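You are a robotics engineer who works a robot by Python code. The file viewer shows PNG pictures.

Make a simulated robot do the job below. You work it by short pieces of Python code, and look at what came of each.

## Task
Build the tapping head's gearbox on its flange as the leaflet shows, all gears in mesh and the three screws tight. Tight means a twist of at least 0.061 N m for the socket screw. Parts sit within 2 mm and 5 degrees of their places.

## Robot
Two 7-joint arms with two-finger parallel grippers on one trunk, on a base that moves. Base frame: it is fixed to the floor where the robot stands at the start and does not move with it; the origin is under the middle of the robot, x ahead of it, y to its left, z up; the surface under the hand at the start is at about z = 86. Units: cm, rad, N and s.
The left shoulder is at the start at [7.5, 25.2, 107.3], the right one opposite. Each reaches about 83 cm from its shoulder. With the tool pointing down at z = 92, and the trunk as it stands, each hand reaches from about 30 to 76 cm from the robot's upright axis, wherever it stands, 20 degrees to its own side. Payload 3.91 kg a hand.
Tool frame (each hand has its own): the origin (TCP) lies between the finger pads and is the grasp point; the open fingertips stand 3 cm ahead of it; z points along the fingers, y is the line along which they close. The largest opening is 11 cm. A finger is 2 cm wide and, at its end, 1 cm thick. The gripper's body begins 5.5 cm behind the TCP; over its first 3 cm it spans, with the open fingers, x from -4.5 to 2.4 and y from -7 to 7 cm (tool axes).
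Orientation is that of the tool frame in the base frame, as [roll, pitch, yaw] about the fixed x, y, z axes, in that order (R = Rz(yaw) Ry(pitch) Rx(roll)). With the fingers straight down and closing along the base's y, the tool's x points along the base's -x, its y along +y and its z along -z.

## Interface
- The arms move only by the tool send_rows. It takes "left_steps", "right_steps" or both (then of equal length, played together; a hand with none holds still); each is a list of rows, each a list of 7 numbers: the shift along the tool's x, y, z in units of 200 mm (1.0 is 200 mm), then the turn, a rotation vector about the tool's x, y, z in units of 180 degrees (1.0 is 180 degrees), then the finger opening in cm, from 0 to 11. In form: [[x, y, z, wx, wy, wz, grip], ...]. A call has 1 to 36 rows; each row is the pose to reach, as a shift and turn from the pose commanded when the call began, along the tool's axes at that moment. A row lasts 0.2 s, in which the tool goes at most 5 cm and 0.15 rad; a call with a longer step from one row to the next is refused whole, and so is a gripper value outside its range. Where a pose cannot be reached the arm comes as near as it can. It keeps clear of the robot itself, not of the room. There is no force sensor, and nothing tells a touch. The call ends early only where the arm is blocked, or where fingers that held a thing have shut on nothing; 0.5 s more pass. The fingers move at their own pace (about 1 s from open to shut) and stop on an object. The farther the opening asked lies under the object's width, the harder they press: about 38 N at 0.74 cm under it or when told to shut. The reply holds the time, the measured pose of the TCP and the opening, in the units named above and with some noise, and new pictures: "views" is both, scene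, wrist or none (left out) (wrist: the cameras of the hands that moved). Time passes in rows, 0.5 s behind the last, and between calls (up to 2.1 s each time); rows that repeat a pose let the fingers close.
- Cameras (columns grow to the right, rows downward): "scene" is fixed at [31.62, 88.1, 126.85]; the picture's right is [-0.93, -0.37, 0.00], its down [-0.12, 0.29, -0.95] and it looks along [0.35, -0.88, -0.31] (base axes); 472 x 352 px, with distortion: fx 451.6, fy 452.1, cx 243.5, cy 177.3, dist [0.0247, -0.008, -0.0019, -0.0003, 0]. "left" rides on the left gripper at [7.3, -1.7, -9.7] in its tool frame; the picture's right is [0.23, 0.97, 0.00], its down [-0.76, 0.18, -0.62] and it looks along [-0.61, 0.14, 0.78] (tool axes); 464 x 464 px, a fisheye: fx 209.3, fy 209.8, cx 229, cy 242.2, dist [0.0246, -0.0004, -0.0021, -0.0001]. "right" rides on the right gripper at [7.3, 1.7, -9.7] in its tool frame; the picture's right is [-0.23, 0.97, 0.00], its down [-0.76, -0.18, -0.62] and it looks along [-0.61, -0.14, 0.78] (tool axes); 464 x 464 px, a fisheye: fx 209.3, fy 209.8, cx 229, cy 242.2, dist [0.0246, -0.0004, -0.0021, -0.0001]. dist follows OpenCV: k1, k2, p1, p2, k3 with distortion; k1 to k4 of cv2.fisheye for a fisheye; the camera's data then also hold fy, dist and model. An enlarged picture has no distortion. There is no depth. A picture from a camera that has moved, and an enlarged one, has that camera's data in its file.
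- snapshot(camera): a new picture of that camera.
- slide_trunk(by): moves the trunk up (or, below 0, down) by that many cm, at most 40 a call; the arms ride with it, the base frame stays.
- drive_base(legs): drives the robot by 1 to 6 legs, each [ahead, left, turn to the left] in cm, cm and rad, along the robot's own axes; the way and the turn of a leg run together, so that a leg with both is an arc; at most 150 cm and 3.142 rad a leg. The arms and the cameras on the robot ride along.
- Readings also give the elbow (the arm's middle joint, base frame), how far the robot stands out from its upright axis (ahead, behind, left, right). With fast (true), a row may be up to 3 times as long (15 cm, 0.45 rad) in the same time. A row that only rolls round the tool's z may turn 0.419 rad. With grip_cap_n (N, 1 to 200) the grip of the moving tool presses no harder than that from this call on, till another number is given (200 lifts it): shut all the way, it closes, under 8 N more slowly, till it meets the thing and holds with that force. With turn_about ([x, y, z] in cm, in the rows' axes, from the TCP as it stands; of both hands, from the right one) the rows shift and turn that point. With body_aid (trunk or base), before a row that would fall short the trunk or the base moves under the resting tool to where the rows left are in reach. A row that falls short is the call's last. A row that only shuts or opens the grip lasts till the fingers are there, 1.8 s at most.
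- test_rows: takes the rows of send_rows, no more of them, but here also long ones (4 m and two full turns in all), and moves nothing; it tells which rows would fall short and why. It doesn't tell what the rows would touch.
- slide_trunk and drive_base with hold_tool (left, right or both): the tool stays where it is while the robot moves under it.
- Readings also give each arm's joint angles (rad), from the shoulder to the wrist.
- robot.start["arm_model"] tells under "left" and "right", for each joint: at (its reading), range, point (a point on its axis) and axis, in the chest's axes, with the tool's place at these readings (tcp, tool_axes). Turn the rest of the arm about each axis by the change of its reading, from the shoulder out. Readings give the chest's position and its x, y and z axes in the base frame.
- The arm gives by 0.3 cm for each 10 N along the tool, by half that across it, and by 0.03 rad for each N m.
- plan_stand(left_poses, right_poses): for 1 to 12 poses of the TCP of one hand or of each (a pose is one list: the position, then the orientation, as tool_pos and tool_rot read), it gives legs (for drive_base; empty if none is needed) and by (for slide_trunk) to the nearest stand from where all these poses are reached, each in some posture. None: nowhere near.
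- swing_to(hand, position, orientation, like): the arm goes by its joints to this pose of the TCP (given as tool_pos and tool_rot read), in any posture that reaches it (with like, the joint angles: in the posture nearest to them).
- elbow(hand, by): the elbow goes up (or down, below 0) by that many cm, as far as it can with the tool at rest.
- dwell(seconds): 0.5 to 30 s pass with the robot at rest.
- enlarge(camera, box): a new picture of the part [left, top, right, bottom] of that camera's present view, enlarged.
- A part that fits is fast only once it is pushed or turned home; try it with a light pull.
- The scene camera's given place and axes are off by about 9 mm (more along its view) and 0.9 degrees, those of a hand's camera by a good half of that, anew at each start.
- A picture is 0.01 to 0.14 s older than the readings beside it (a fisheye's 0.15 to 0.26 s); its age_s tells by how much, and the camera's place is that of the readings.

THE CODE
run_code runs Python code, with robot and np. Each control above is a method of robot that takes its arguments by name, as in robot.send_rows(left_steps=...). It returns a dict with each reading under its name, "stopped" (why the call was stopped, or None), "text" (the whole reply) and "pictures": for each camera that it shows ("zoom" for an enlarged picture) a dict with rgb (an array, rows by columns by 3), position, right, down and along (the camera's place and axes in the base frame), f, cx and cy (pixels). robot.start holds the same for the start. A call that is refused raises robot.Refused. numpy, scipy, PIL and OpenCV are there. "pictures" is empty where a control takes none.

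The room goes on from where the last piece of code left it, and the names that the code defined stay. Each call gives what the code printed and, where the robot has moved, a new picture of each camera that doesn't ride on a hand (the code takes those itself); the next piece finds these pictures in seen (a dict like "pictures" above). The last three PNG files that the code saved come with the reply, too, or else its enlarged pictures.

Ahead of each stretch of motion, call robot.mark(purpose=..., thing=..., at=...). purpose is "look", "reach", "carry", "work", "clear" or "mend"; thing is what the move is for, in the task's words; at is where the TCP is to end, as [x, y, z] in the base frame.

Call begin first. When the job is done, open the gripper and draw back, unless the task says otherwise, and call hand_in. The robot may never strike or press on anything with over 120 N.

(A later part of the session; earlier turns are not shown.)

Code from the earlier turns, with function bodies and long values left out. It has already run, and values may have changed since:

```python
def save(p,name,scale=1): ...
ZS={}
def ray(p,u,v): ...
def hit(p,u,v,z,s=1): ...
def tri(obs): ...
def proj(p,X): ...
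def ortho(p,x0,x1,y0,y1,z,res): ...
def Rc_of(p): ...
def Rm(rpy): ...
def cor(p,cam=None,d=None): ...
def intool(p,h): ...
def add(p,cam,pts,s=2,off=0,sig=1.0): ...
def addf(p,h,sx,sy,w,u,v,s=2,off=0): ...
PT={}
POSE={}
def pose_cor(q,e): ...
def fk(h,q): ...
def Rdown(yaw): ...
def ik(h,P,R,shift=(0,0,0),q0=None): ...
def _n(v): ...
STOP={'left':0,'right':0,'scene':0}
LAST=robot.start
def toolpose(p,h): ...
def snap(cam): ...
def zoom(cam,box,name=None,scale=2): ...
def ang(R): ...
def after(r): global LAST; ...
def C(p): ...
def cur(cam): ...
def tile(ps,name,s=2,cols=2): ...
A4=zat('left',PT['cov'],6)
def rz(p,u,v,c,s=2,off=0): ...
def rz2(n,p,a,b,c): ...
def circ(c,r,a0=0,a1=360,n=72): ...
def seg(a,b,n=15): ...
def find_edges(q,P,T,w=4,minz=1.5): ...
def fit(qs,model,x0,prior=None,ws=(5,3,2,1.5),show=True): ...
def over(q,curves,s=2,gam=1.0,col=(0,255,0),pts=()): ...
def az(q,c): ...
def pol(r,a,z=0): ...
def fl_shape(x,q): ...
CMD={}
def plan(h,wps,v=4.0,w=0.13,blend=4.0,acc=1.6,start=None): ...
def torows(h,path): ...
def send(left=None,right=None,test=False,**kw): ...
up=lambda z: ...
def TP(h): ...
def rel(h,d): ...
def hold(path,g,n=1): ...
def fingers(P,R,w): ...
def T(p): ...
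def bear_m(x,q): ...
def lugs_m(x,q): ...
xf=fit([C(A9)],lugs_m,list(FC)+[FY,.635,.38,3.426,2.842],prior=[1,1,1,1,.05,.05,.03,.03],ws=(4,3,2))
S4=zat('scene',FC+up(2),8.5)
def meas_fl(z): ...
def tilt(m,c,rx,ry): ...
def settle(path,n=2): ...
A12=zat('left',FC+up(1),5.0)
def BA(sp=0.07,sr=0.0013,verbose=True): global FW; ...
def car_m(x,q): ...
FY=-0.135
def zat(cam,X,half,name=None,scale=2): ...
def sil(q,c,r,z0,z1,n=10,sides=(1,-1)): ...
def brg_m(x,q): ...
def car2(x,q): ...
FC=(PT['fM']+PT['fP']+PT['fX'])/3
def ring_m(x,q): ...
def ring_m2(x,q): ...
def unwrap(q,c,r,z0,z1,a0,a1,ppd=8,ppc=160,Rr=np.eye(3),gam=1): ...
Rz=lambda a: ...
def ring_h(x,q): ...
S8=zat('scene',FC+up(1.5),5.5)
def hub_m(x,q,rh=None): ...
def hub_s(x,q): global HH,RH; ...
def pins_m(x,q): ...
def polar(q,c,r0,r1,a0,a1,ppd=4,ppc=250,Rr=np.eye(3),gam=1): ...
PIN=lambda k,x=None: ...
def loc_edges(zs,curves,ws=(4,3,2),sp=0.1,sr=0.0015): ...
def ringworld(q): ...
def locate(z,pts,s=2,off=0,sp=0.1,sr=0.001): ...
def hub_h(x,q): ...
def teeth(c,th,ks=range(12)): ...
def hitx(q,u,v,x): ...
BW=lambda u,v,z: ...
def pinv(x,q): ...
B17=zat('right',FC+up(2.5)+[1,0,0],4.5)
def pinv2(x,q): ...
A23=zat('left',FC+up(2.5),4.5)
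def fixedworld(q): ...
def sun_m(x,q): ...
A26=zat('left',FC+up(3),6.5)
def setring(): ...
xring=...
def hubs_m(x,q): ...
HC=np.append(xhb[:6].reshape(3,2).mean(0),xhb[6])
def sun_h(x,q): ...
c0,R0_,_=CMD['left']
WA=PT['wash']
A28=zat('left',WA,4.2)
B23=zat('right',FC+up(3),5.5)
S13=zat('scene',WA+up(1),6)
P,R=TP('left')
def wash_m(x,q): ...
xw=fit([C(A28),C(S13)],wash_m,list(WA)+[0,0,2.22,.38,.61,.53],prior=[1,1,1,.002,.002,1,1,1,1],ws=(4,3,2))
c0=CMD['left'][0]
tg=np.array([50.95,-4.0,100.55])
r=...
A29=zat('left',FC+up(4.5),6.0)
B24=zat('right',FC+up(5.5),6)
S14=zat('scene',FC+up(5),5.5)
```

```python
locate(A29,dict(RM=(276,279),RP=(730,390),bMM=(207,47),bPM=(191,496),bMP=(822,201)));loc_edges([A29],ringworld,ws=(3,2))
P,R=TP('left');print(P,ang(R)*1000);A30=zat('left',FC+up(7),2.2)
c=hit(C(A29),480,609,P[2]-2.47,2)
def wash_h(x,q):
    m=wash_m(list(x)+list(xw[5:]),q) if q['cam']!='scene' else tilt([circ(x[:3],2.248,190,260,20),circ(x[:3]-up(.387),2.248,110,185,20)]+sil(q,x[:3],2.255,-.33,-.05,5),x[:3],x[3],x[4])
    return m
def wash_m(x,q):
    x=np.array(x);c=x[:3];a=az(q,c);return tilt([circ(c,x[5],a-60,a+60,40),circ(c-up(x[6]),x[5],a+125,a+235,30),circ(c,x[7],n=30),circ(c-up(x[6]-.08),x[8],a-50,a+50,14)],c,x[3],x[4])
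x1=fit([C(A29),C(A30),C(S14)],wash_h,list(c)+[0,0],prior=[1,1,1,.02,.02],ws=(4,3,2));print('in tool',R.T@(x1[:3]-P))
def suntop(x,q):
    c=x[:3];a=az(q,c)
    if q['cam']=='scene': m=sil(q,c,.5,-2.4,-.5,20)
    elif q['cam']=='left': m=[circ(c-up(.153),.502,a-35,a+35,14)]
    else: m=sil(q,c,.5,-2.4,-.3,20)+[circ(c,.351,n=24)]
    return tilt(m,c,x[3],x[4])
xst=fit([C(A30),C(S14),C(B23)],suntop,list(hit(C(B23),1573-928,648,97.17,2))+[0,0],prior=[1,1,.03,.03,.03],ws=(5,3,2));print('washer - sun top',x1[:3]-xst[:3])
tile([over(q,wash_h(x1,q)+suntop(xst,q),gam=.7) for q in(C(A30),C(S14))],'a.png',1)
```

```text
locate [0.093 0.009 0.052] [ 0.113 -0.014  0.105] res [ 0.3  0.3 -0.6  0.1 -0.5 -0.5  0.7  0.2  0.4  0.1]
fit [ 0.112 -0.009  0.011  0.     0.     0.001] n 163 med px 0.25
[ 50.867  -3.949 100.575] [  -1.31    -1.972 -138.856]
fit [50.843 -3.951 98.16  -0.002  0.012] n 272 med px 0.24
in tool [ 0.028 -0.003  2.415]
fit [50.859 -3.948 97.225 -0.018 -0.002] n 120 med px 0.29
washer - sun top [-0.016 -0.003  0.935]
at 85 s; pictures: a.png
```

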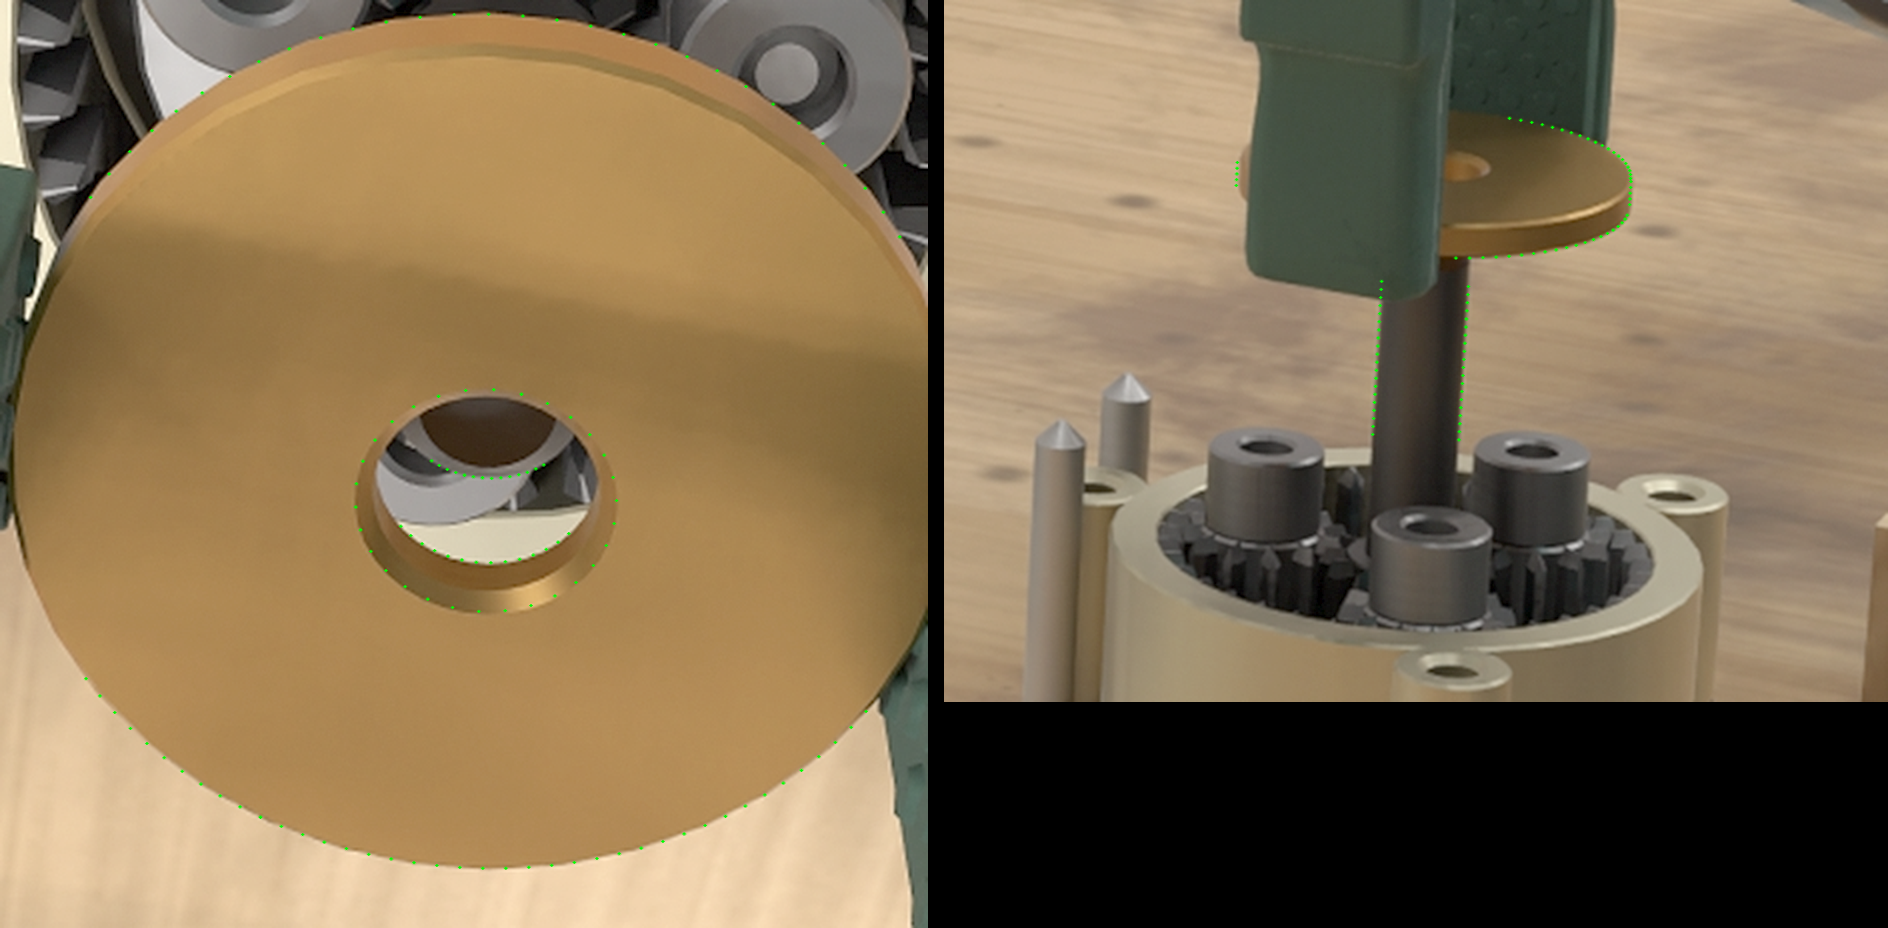

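```python
c0=CMD['left'][0].copy();Rr_=CMD['left'][1]
pth=[(c0+np.array([.015,0,0])+np.array([.03,-.05,0])*z/3+up(-z),Rr_,0.0) for z in(.2,.45,.7,1.0,1.4,1.9,2.4,2.8,3.08,3.08)]
r=send(left=pth)
A27=zat('left',FC+up(3.5),4.5);S12=zat('scene',FC+up(4),5);tile([over(C(A27),[],gam=.8),over(C(S12),[],gam=.7)],'a.png',1)
```

```text
10 rows; cmd left [50.996 -4.051 97.47 ] [  -0.    0. -135.] 0.0
t 87.0 stopped None
left cam [50.898 -4.025 97.554] [  -2.    -3.4 -138.7] read [51.04, -4.14, 97.7] [  -2.   -4. -141.] grip 4.41
right cam [ 51.12  -22.99   99.291] [ -0.    1.2 196.8] read [51.07, -22.99, 99.19] [ -2.   5. 197.] grip 2.06
at 87 s; pictures: scene, a.png
```

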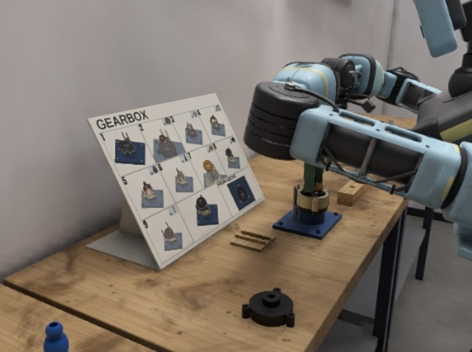

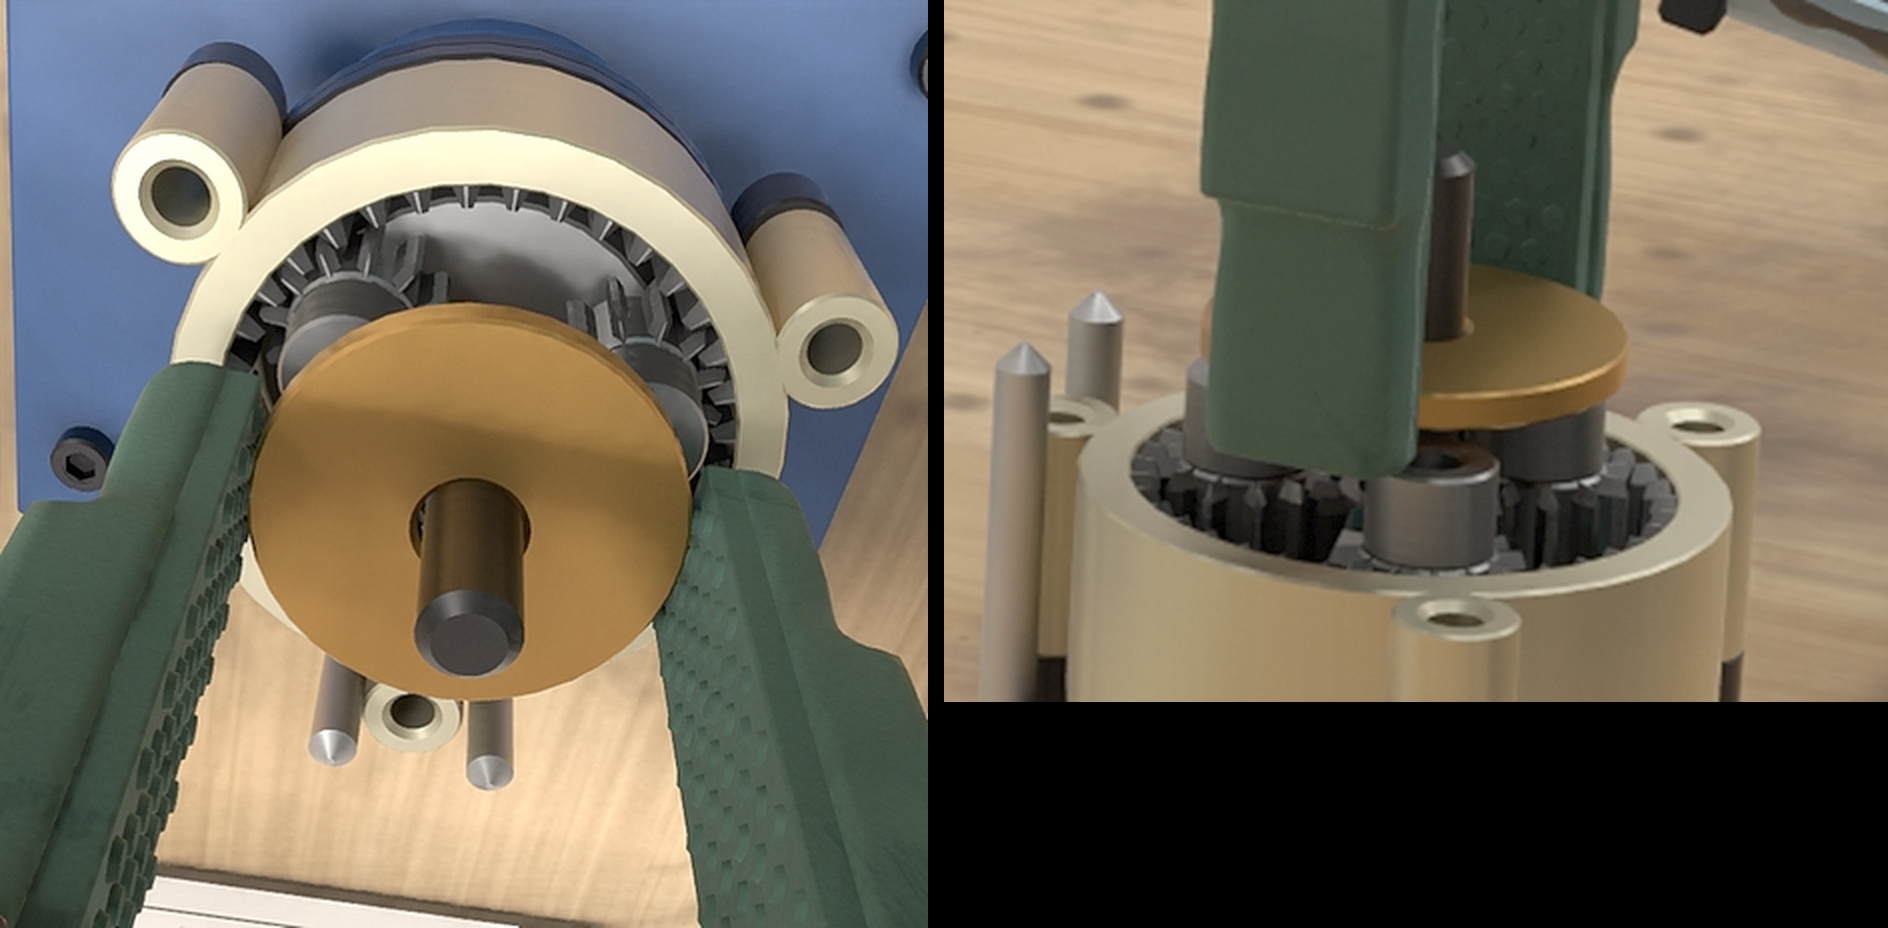

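```python
c0,R0_,_=CMD['left'];CV=PT['cov'];CY=np.arctan2(*(PT['cv1']-(PT['cv2']+PT['cv3'])/2)[1::-1]);print(CV,CY)
robot.mark(purpose='clear',thing='washer',at=(c0+up(5)).tolist())
r=send(left=[(c0,R0_,5.5)])
pl=settle(plan('left',[(c0+up(3.2),None,5.5,2.5),(c0+up(5.5),None,5.5),([CV[0],CV[1],99.5],.55,4.2),([CV[0]+.03,CV[1],93.3],None,None,2.5)]))
t=send(left=pl,test=True);assert 'every row' in t
robot.mark(purpose='reach',thing='cover',at=[CV[0],CV[1],91])
r=send(left=pl)
A31=zat('left',CV-up(1),5.8);B25=zat('right',FC+up(3),5.5);S15=zat('scene',CV,6.5);tile([over(C(A31),[],gam=.6),over(C(B25),[],gam=.8)],'a.png',1);tile([over(C(S15),[],gam=.6)],'b.png',1)
```

```text
[48.604 32.065 88.966] 0.6033554179531412
1 rows; cmd left [50.996 -4.051 97.47 ] [  -0.    0. -135.] 5.5
t 87.6 stopped None
left cam [50.907 -4.033 97.544] [  -2.    -3.3 -138.4] read [51.04, -4.15, 97.69] [  -2.   -4. -141.] grip 5.49
right cam [ 51.11  -22.99   99.281] [ -0.    1.2 196.8] read [51.06, -23.0, 99.19] [ -2.   5. 197.] grip 2.06
17 rows: every row is in reach
17 rows; cmd left [48.634 32.065 93.3  ] [ -0.   0. 550.] 4.2
t 91.1 stopped None
left cam [48.703 32.001 93.323] [  1.9  -0.6 547.7] read [48.68, 32.15, 93.38] [  2.   1. 548.] grip 4.33
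right cam [ 51.11  -22.991  99.291] [ -0.1   1.2 196.8] read [51.06, -23.0, 99.19] [ -2.   5. 197.] grip 2.06
at 91 s; pictures: scene, a.png, b.png
```

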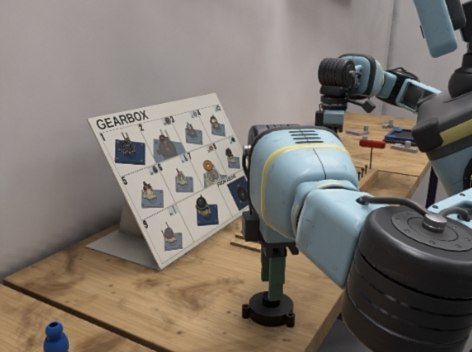

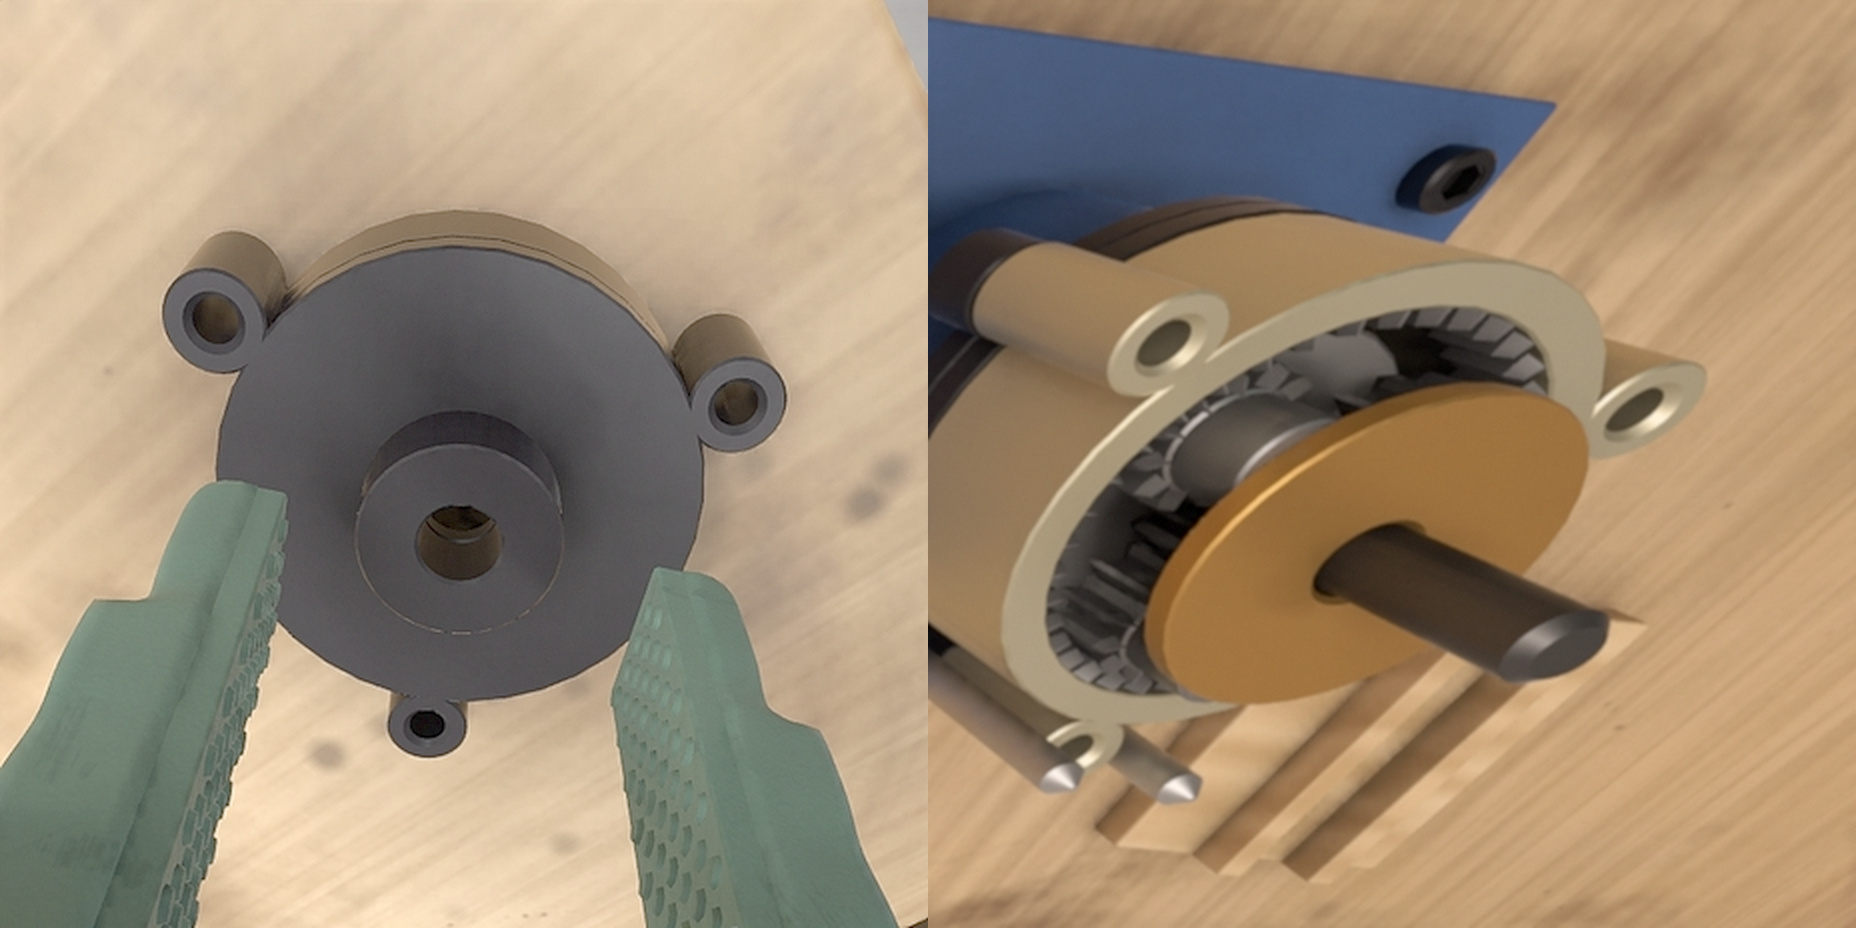

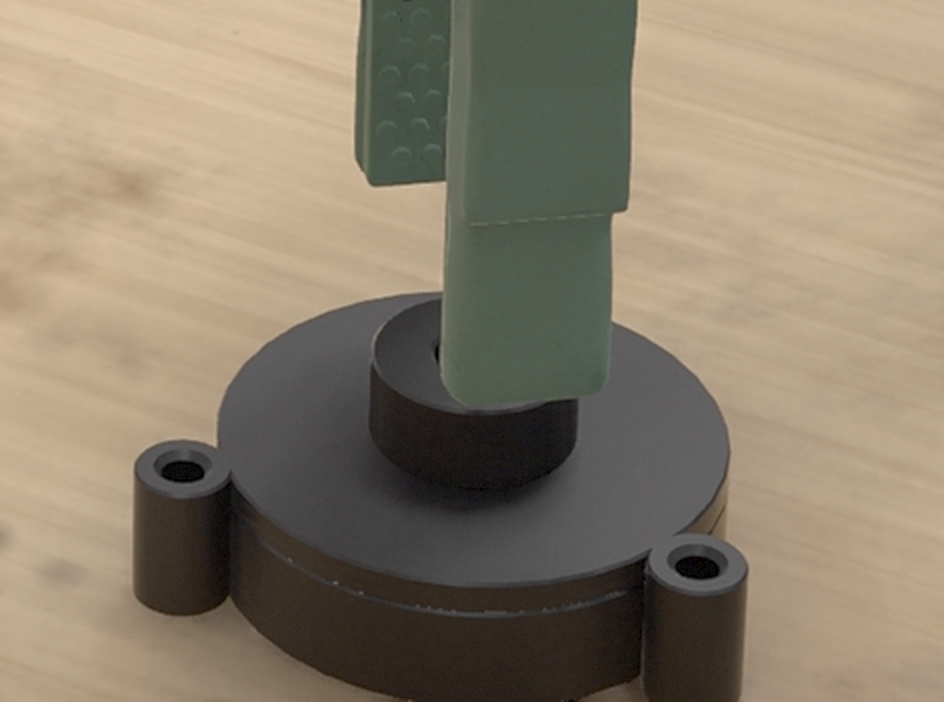

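```python
locate(A31,dict(cv2=(214,320),cv3=(738,405),cv1=(427,726),cov=(459,543)));P,R=TP('left');print(P,ang(R))
def cov_s(x,q):
    x=np.array(x);c=x[:3];a=az(q,c);m=[circ(c,x[6],a-40,a+40,24),circ(c-up(x[7]),x[6],a+145,a+215,20)]
    for k in range(3):
        l=c+pol(4.009,x[3]+k*2*np.pi/3);b=az(q,l);m+=[circ(l,x[8],b-90,b+90,16),circ(l,x[9],n=16)]
        if q['cam']=='scene': m+=sil(q,l,.65,-1.6,-.2,8)
    if q['cam']!='scene': m+=[circ(c+up(x[10]),x[11],n=24)]
    return tilt(m,c,x[4],x[5])
cc=(PT['cv1']+PT['cv2']+PT['cv3'])/3
xcv=fit([C(A31),C(S15),C(ZS['cover']),C(A4)],cov_s,list(cc)+[CY,0,0,3.42,1.88,.635,.39,1.2,.6],prior=[1,1,1,1,.003,.003,1,1,1,1,1,1],ws=(3,2));print('cover top in tool',R.T@(xcv[:3]-P))
tile([over(C(A31),cov_s(xcv,C(A31)),gam=.6),over(C(S15),cov_s(xcv,C(S15))+fingers(P,R,4.33),gam=.6)],'a.png',1)
```

```text
locate [-0.073  0.114  0.032] [0.12  0.085 0.108] res [-0.  -0.   0.  -0.3 -0.2 -0.2  0.4  0.5]
[48.629 32.117 93.355] [ 0.002 -0.001  0.548]
fit [48.606 32.07  87.757  0.606  0.002  0.001  3.422  1.89   0.637  0.389  1.158  0.563] n 592 med px 0.29
cover top in tool [ 0.052 -0.036  5.598]
at 91 s; pictures: a.png
```

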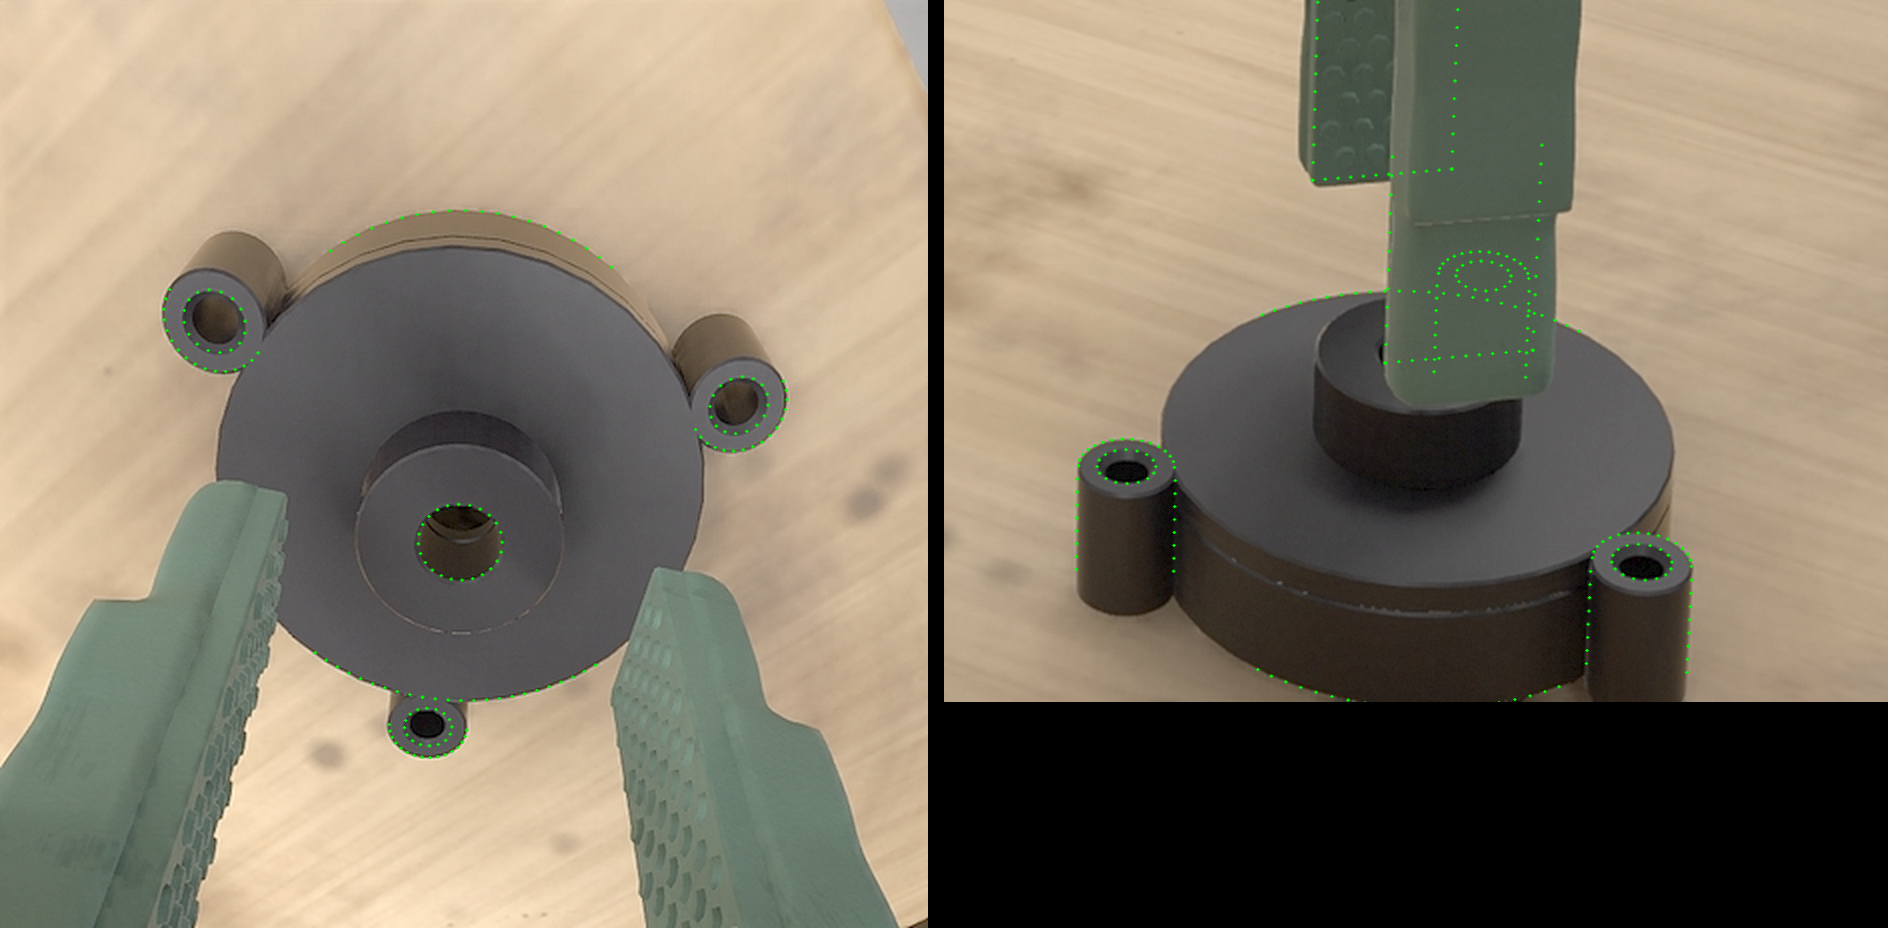

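```python
tg=rel('left',[0.06,-0.036,2.42])
robot.mark(purpose='reach',thing='cover',at=tg.tolist())
r=send(left=hold(settle(plan('left',[(tg,None,3.8,1.5)]),1),0.0),grip_cap_n=35)
assert 2.4<r['left_grip_width']<2.9
robot.mark(purpose='carry',thing='cover',at=[50.9,-4.03,98.5])
c0=CMD['left'][0];tg=np.array([50.96,-4.04,101.4]);yw=.55+(-0.143-0.606)
r=send(left=settle(plan('left',[(c0+up(8),None,None),(c0*.25+tg*.75+up(5.2),yw+.15,None),(tg+up(2.4),yw,None),(tg,None,None,1.5)])))
A32=zat('left',FC+up(5),6.8);B26=zat('right',FC+up(5),6.5);S16=zat('scene',FC+up(5),6.5);tile([over(C(A32),[],gam=.7),over(C(B26),[],gam=.7)],'a.png',1);tile([over(C(S16),[],gam=.7)],'b.png',1)
```

```text
5 rows; cmd left [48.601 32.003 90.88 ] [ -0.   0. 550.] 0.0
t 92.5 stopped None
left cam [48.553 32.075 90.834] [  1.8   1.  548.6] read [48.54, 32.08, 91.01] [  2.   1. 548.] grip 2.72
right cam [ 51.111 -22.98   99.292] [ -0.    1.1 196.8] read [51.06, -22.99, 99.19] [ -2.   5. 197.] grip 2.06
17 rows; cmd left [ 50.96  -4.04 101.4 ] [  -0.    0. -199.] 0.0
t 96.0 stopped None
left cam [ 50.911  -3.999 101.484] [  -5.6   -2.  -198.7] read [50.94, -3.93, 101.52] [  -4.   -1. -199.] grip 2.71
right cam [ 51.111 -22.99   99.292] [ -0.    1.1 196.9] read [51.06, -22.99, 99.19] [ -2.   5. 197.] grip 2.06
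at 96 s; pictures: scene, a.png, b.png
```

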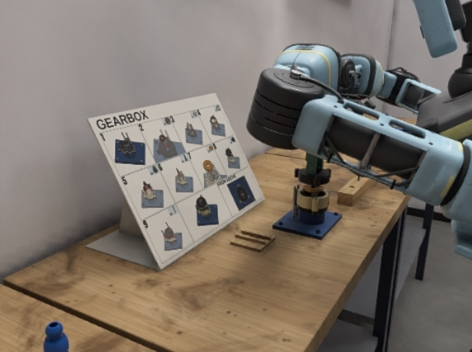

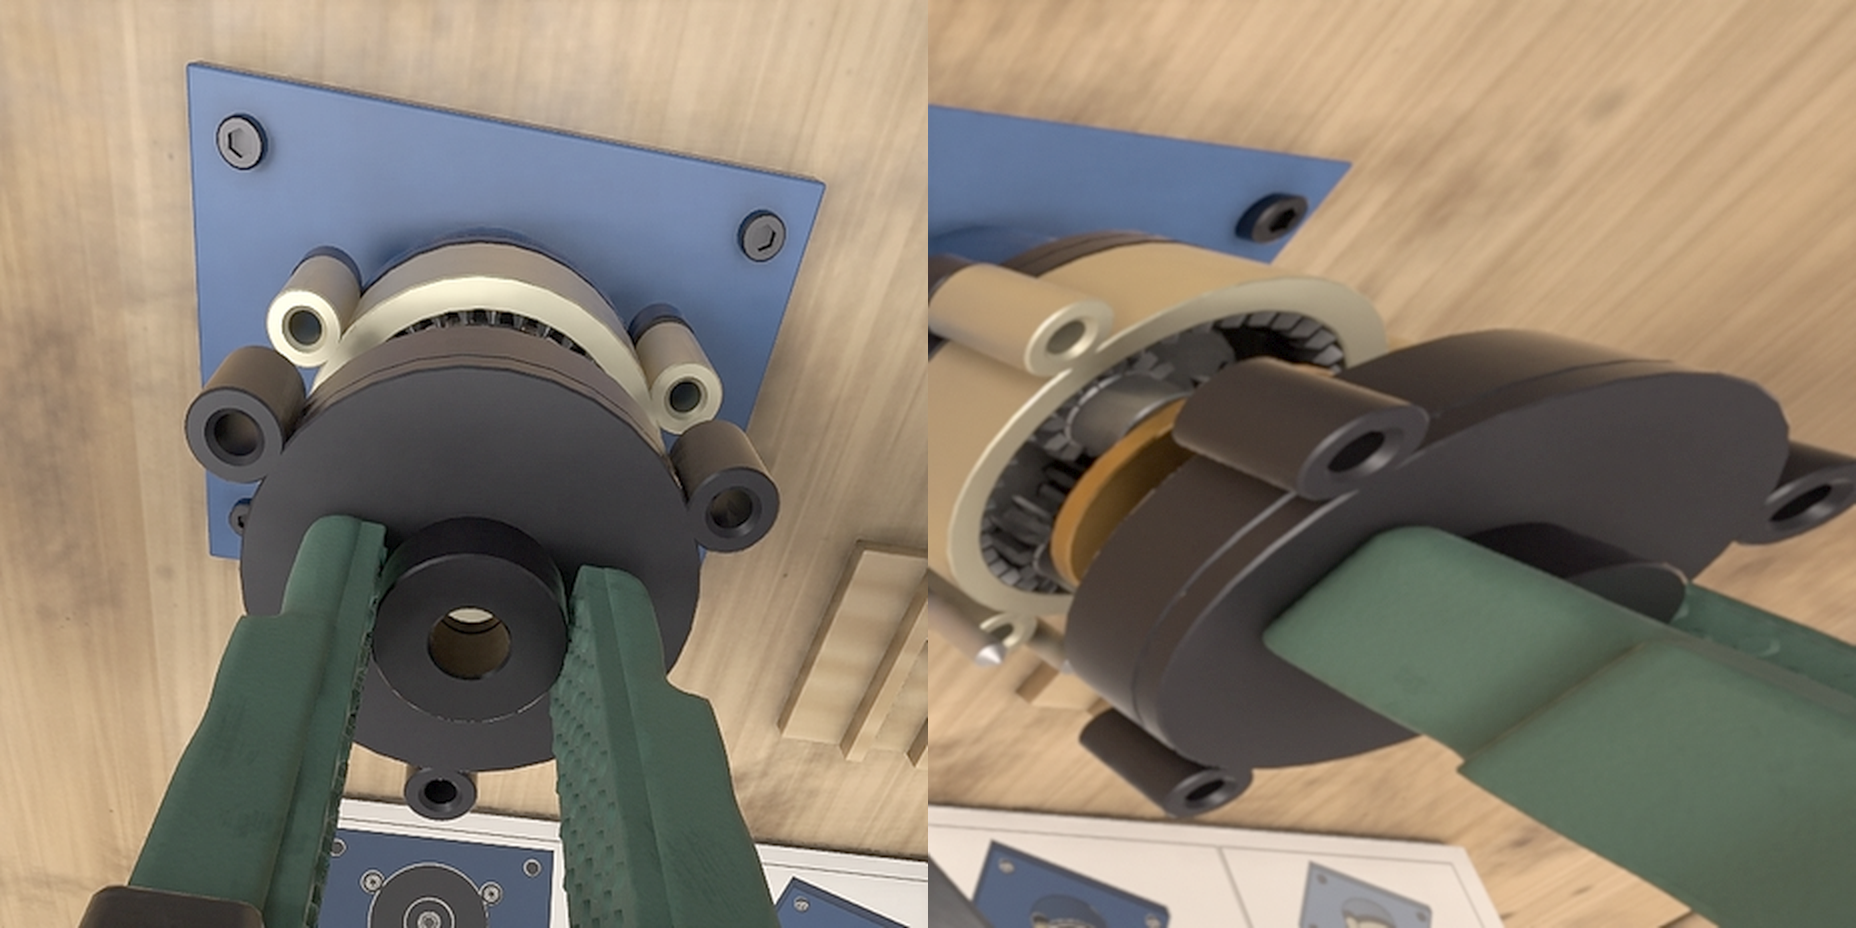

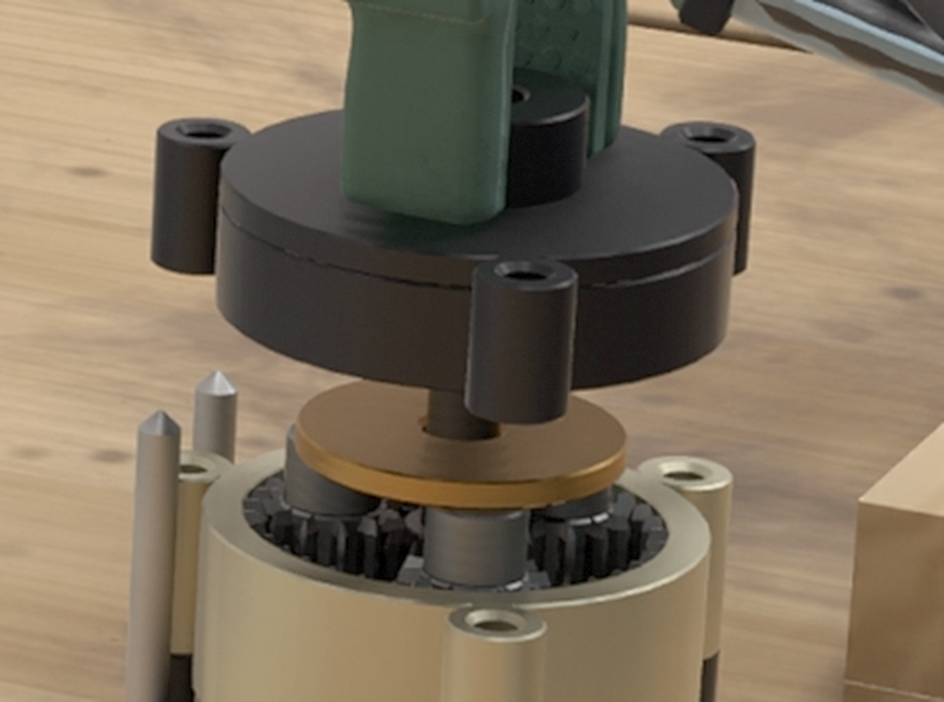

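```python
def ringworld2(q):
    x=xring;c=x[:3];a=az(q,c);m=[circ(c,3.417,a+140,a+220,20),circ(c,2.896,a+160,a+200,12)]
    for k in (1,2): l=c+pol(4.009,x[3]+k*2*np.pi/3);b=az(q,l);m+=[circ(l,.39,n=16),circ(l,.633,b-90,b+90,16)]
    for n in('bMM','bMP'): b=az(q,PT[n]);m.append(circ(PT[n]-up(.02),.46,b-85,b+85,14))
    return m
locate(A32,dict(RM=(303,328),RP=(686,399),bMM=(240,143),bMP=(762,236)))
locate(B26,dict(RM=(1069,338),bMP=(1288,217),gM=(997,661)),off=928,sr=.002);POSE[('right',STOP['right'])]=POSE[('right',B23['stop'])].copy()
P,R=TP('left');print(P,ang(R)*1000)
q=C(A32);l=[tri([ray(q,a/2-.25,b/2-.25),ray(C(S16),c_/2-.25,d_/2-.25)]) for a,b,c_,d_ in((440,793,203,130),(733,509,524,271),(234,433,708,134))];print(l)
cc=np.mean([a for a,b in l],0)
cov_h=lambda x,q:cov_s(list(x)+list(xcv[6:]),q)
x2=fit([C(A32),C(S16)],cov_h,list(cc)+[-.143,0,0],prior=[1,1,1,1,.02,.02],ws=(3,2));print('in tool',R.T@(x2[:3]-P),'cover-ring',x2[:4]-xring[:4])
def flug(x,q):
    m=[]
    for k in range(3):
        l=np.array([x[0],x[1],FC[2]])+pol(4.009,x[2]+k*2*np.pi/3);b=az(q,l)
        if q['cam']=='scene': m+=sil(q,l,x[3],-.7,-.1,6)
        elif k: m+=[circ(l-up(x[4]),x[3],b+110,b+250,16)]
    return m
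xfl=fit([C(A29),C(A26),C(A32),C(S8),C(S4),C(B17 if False else A23 if False else A29)],flug,[FC[0],FC[1],FY,.65,.85],ws=(3,2))
xfl2=fit([C(A12)],lugs_m,xf,prior=[1,1,1,1,1e-4,1e-4,1e-4,1e-4],ws=(5,3,2))
tile([over(C(A32),cov_h(x2,C(A32)),gam=.6),over(C(S16),cov_h(x2,C(S16)),gam=.6)],'a.png',1)
```

```text
locate [ 0.021 -0.028  0.029] [ 0.094 -0.054 -0.36 ] res [ 0.2 -0.  -0.6 -0.1 -0.2 -0.6  0.7  0.9]
locate [-0.044 -0.029 -0.162] [-3.489 -0.958 -0.258] res [ 0.1 -0.5 -1.1  0.2  0.8  0. ]
[ 50.933  -4.029 101.513] [  -5.53    -2.048 -199.026]
[(array([54.893, -4.627, 98.37 ]), [0.016, 0.016]), (array([49.43 , -0.344, 98.32 ]), [0.01, 0.01]), (array([48.439, -7.224, 98.376]), [0.016, 0.016])]
fit [50.92  -4.063 98.347 -0.147 -0.005  0.002] n 281 med px 0.46
in tool [ 0.016 -0.021  3.166] cover-ring [-0.021 -0.057  4.866  0.012]
fit [50.86  -4.    -0.132  0.647  0.908] n 183 med px 0.25
fit [50.847 -4.015 90.907 -0.135  0.654  0.397  3.453  2.852] n 202 med px 0.22
at 96 s; pictures: a.png
```

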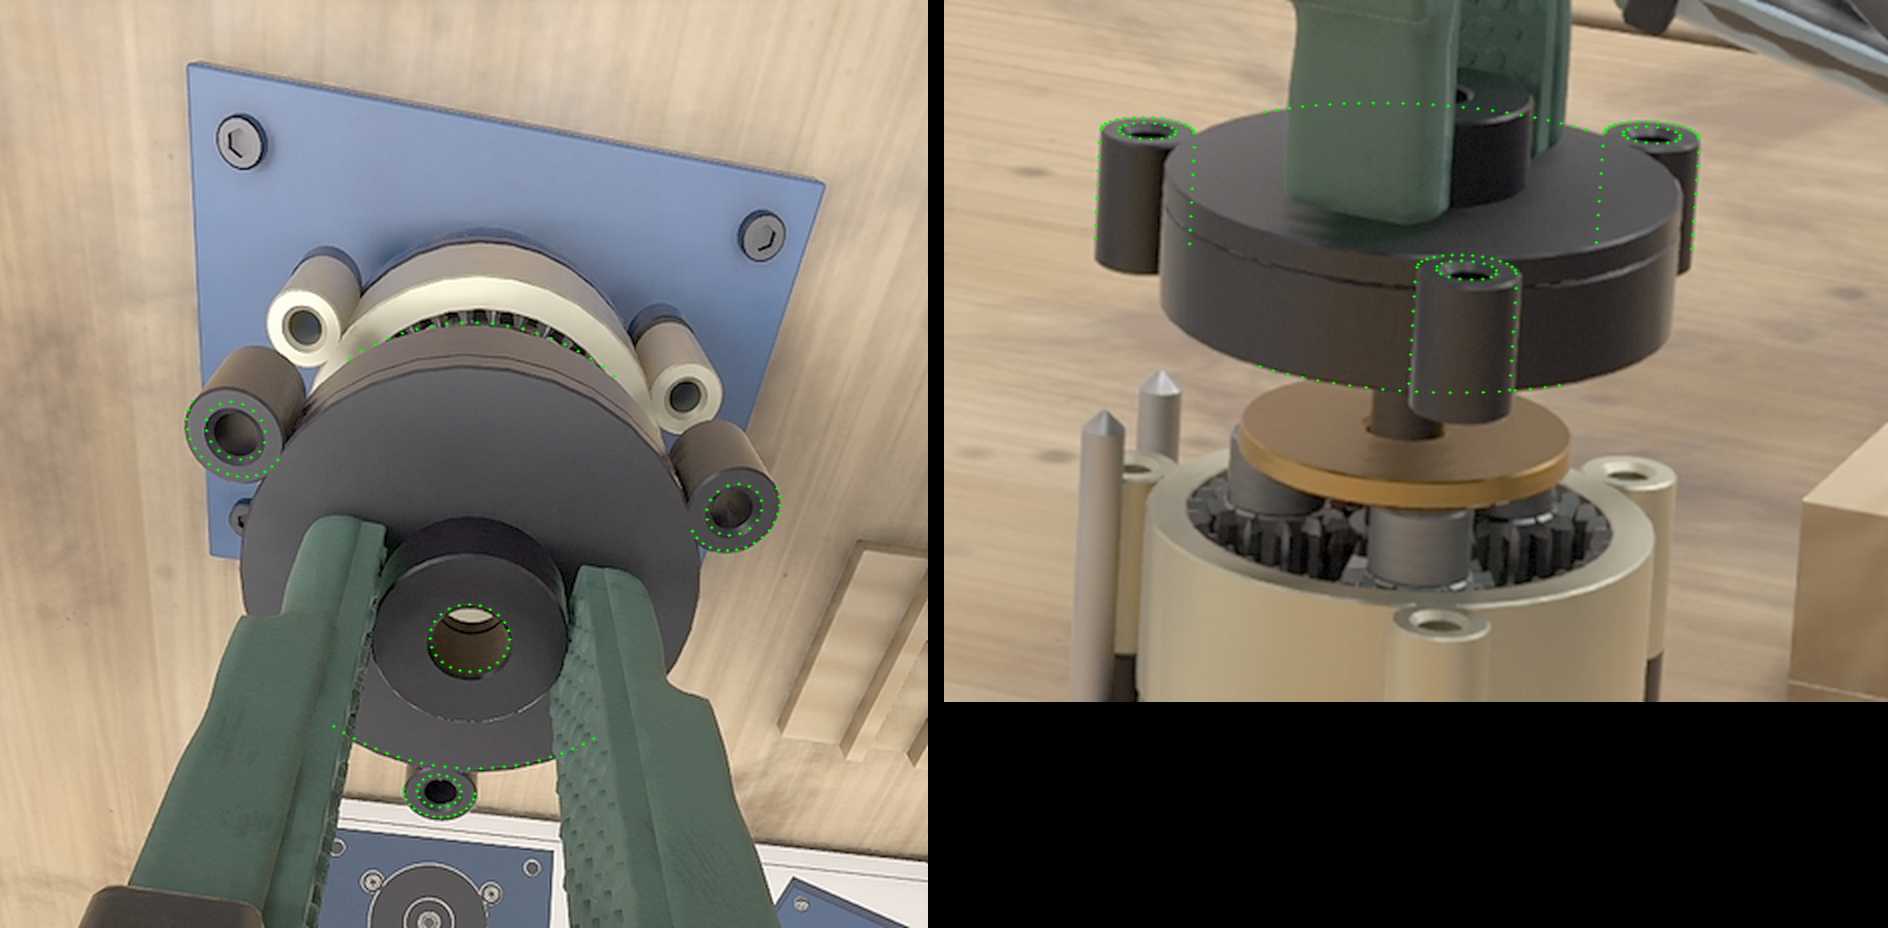

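```python
c0=CMD['left'][0].copy();Rr_=Rz(0.002)@CMD['left'][1];d=np.array([-.02,.055,0])
pth=[(c0+d+up(-z),Rr_,0.0) for z in(.2,.45,.7,1.0,1.35,1.7,2.05,2.4,2.7,2.9,3.04,3.04)]
r=send(left=pth)
A33=zat('left',FC+up(3.5),6.5);S17=zat('scene',FC+up(3),6);tile([over(C(A33),[],gam=.7),over(C(S17),[],gam=.7)],'a.png',1)
```

```text
12 rows; cmd left [50.94  -3.985 98.36 ] [  -0.    0. -197.] 0.0
t 98.5 stopped None
left cam [50.94  -3.896 98.563] [  -1.9   -1.8 -199.1] read [50.93, -3.96, 98.54] [  -3.   -1. -199.] grip 2.71
right cam [ 51.111 -22.99   99.292] [ -0.    1.1 196.8] read [51.06, -23.0, 99.19] [ -2.   5. 197.] grip 2.06
at 99 s; pictures: scene, a.png
```

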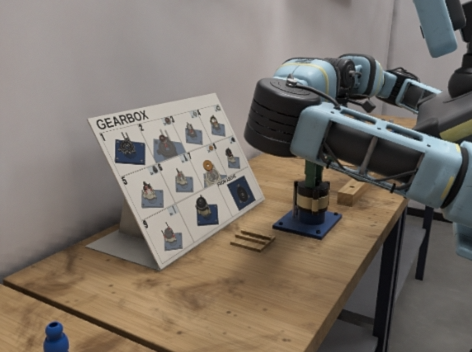

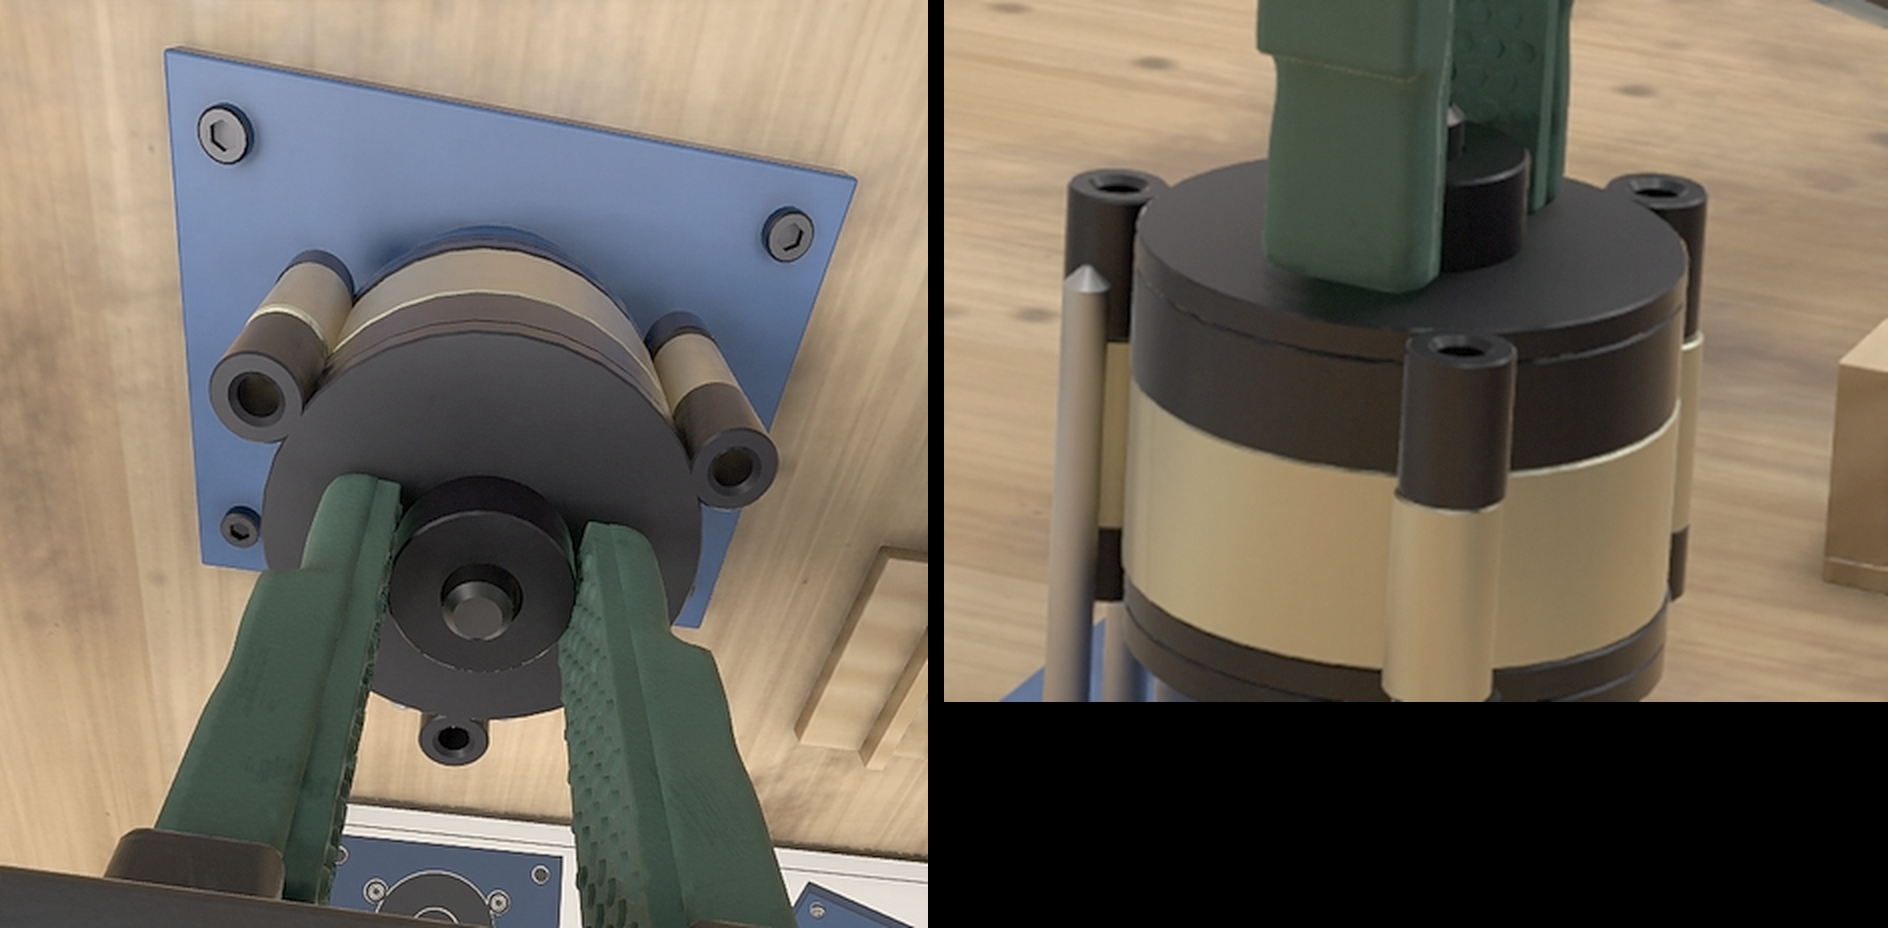

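```python
locate(A33,dict(bMM=(222,135),bMP=(789,235),bPM=(238,529)))
q=C(A33);l=[tri([ray(q,a/2-.25,b/2-.25),ray(C(S17),(c_-944)/2-.25,d_/2-.25)]) for a,b,c_,d_ in((453,740,1119,184),(733,469,1463,347),(255,398,1655,189))];print(l)
cc=np.mean([a for a,b in l],0)
xcov=fit([C(A33),C(S17)],cov_h,list(cc)+[-.143,0,0],prior=[1,1,1,1,.02,.02],ws=(3,2))
SH=(9.9,0.05,0)
for P_ in([55,16,105],[42.7,16,116.4],[48,17,112],[48,17,109],[44,17,109],[42,15,106],[46,14,112]):
    qq,e,el=ik('left',P_,Rdown(-.3),SH,LAST['left_joint angles']);print(P_,qq.round(2),round(e,2),el.round(0),proj(C(cur('scene')),el).round(0))
print(proj(C(cur('scene')),np.array([[50.9,-4,97],[50.9,-4,101]])))
```

```text
locate [-0.003 -0.056  0.012] [-0.103 -0.004 -0.148] res [-0.2 -0.5 -0.2  0.4  0.3  0.2]
[(array([54.917, -4.548, 95.413]), [0.015, 0.015]), (array([49.447, -0.265, 95.382]), [0.021, 0.021]), (array([48.512, -7.17 , 95.39 ]), [0.003, 0.003])]
fit [50.971 -3.98  95.402 -0.143 -0.004  0.001] n 297 med px 0.43
[55, 16, 105] [ 2.54  0.68 -1.57  1.91  1.97 -1.71  0.95] 0.0 [ 43.  44. 119.] [296. 122.]
[42.7, 16, 116.4] [ 2.73  0.7  -1.29  2.03  2.33 -1.9   1.24] 0.0 [ 40.  44. 124.] [330.  76.]
[48, 17, 112] [ 2.66  0.74 -1.43  2.01  2.17 -1.83  1.09] 0.0 [ 40.  45. 121.] [320.  98.]
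[48, 17, 109] [ 2.61  0.76 -1.45  2.08  2.12 -1.78  1.1 ] 0.0 [ 40.  46. 120.] [315. 113.]
[44, 17, 109] [ 2.61  0.78 -1.37  2.2   2.18 -1.78  1.22] 0.0 [ 40.  47. 120.] [319. 116.]
[42, 15, 106] [ 2.56  0.73 -1.36  2.3   2.15 -1.71  1.34] 0.0 [ 41.  45. 119.] [306. 121.]
[46, 14, 112] [ 2.65  0.66 -1.38  2.04  2.2  -1.81  1.2 ] 0.0 [ 42.  43. 122.] [312.  89.]
[[313.877 177.673]
 [314.987 160.216]]
at 99 s; pictures: none, as the robot has not moved
```

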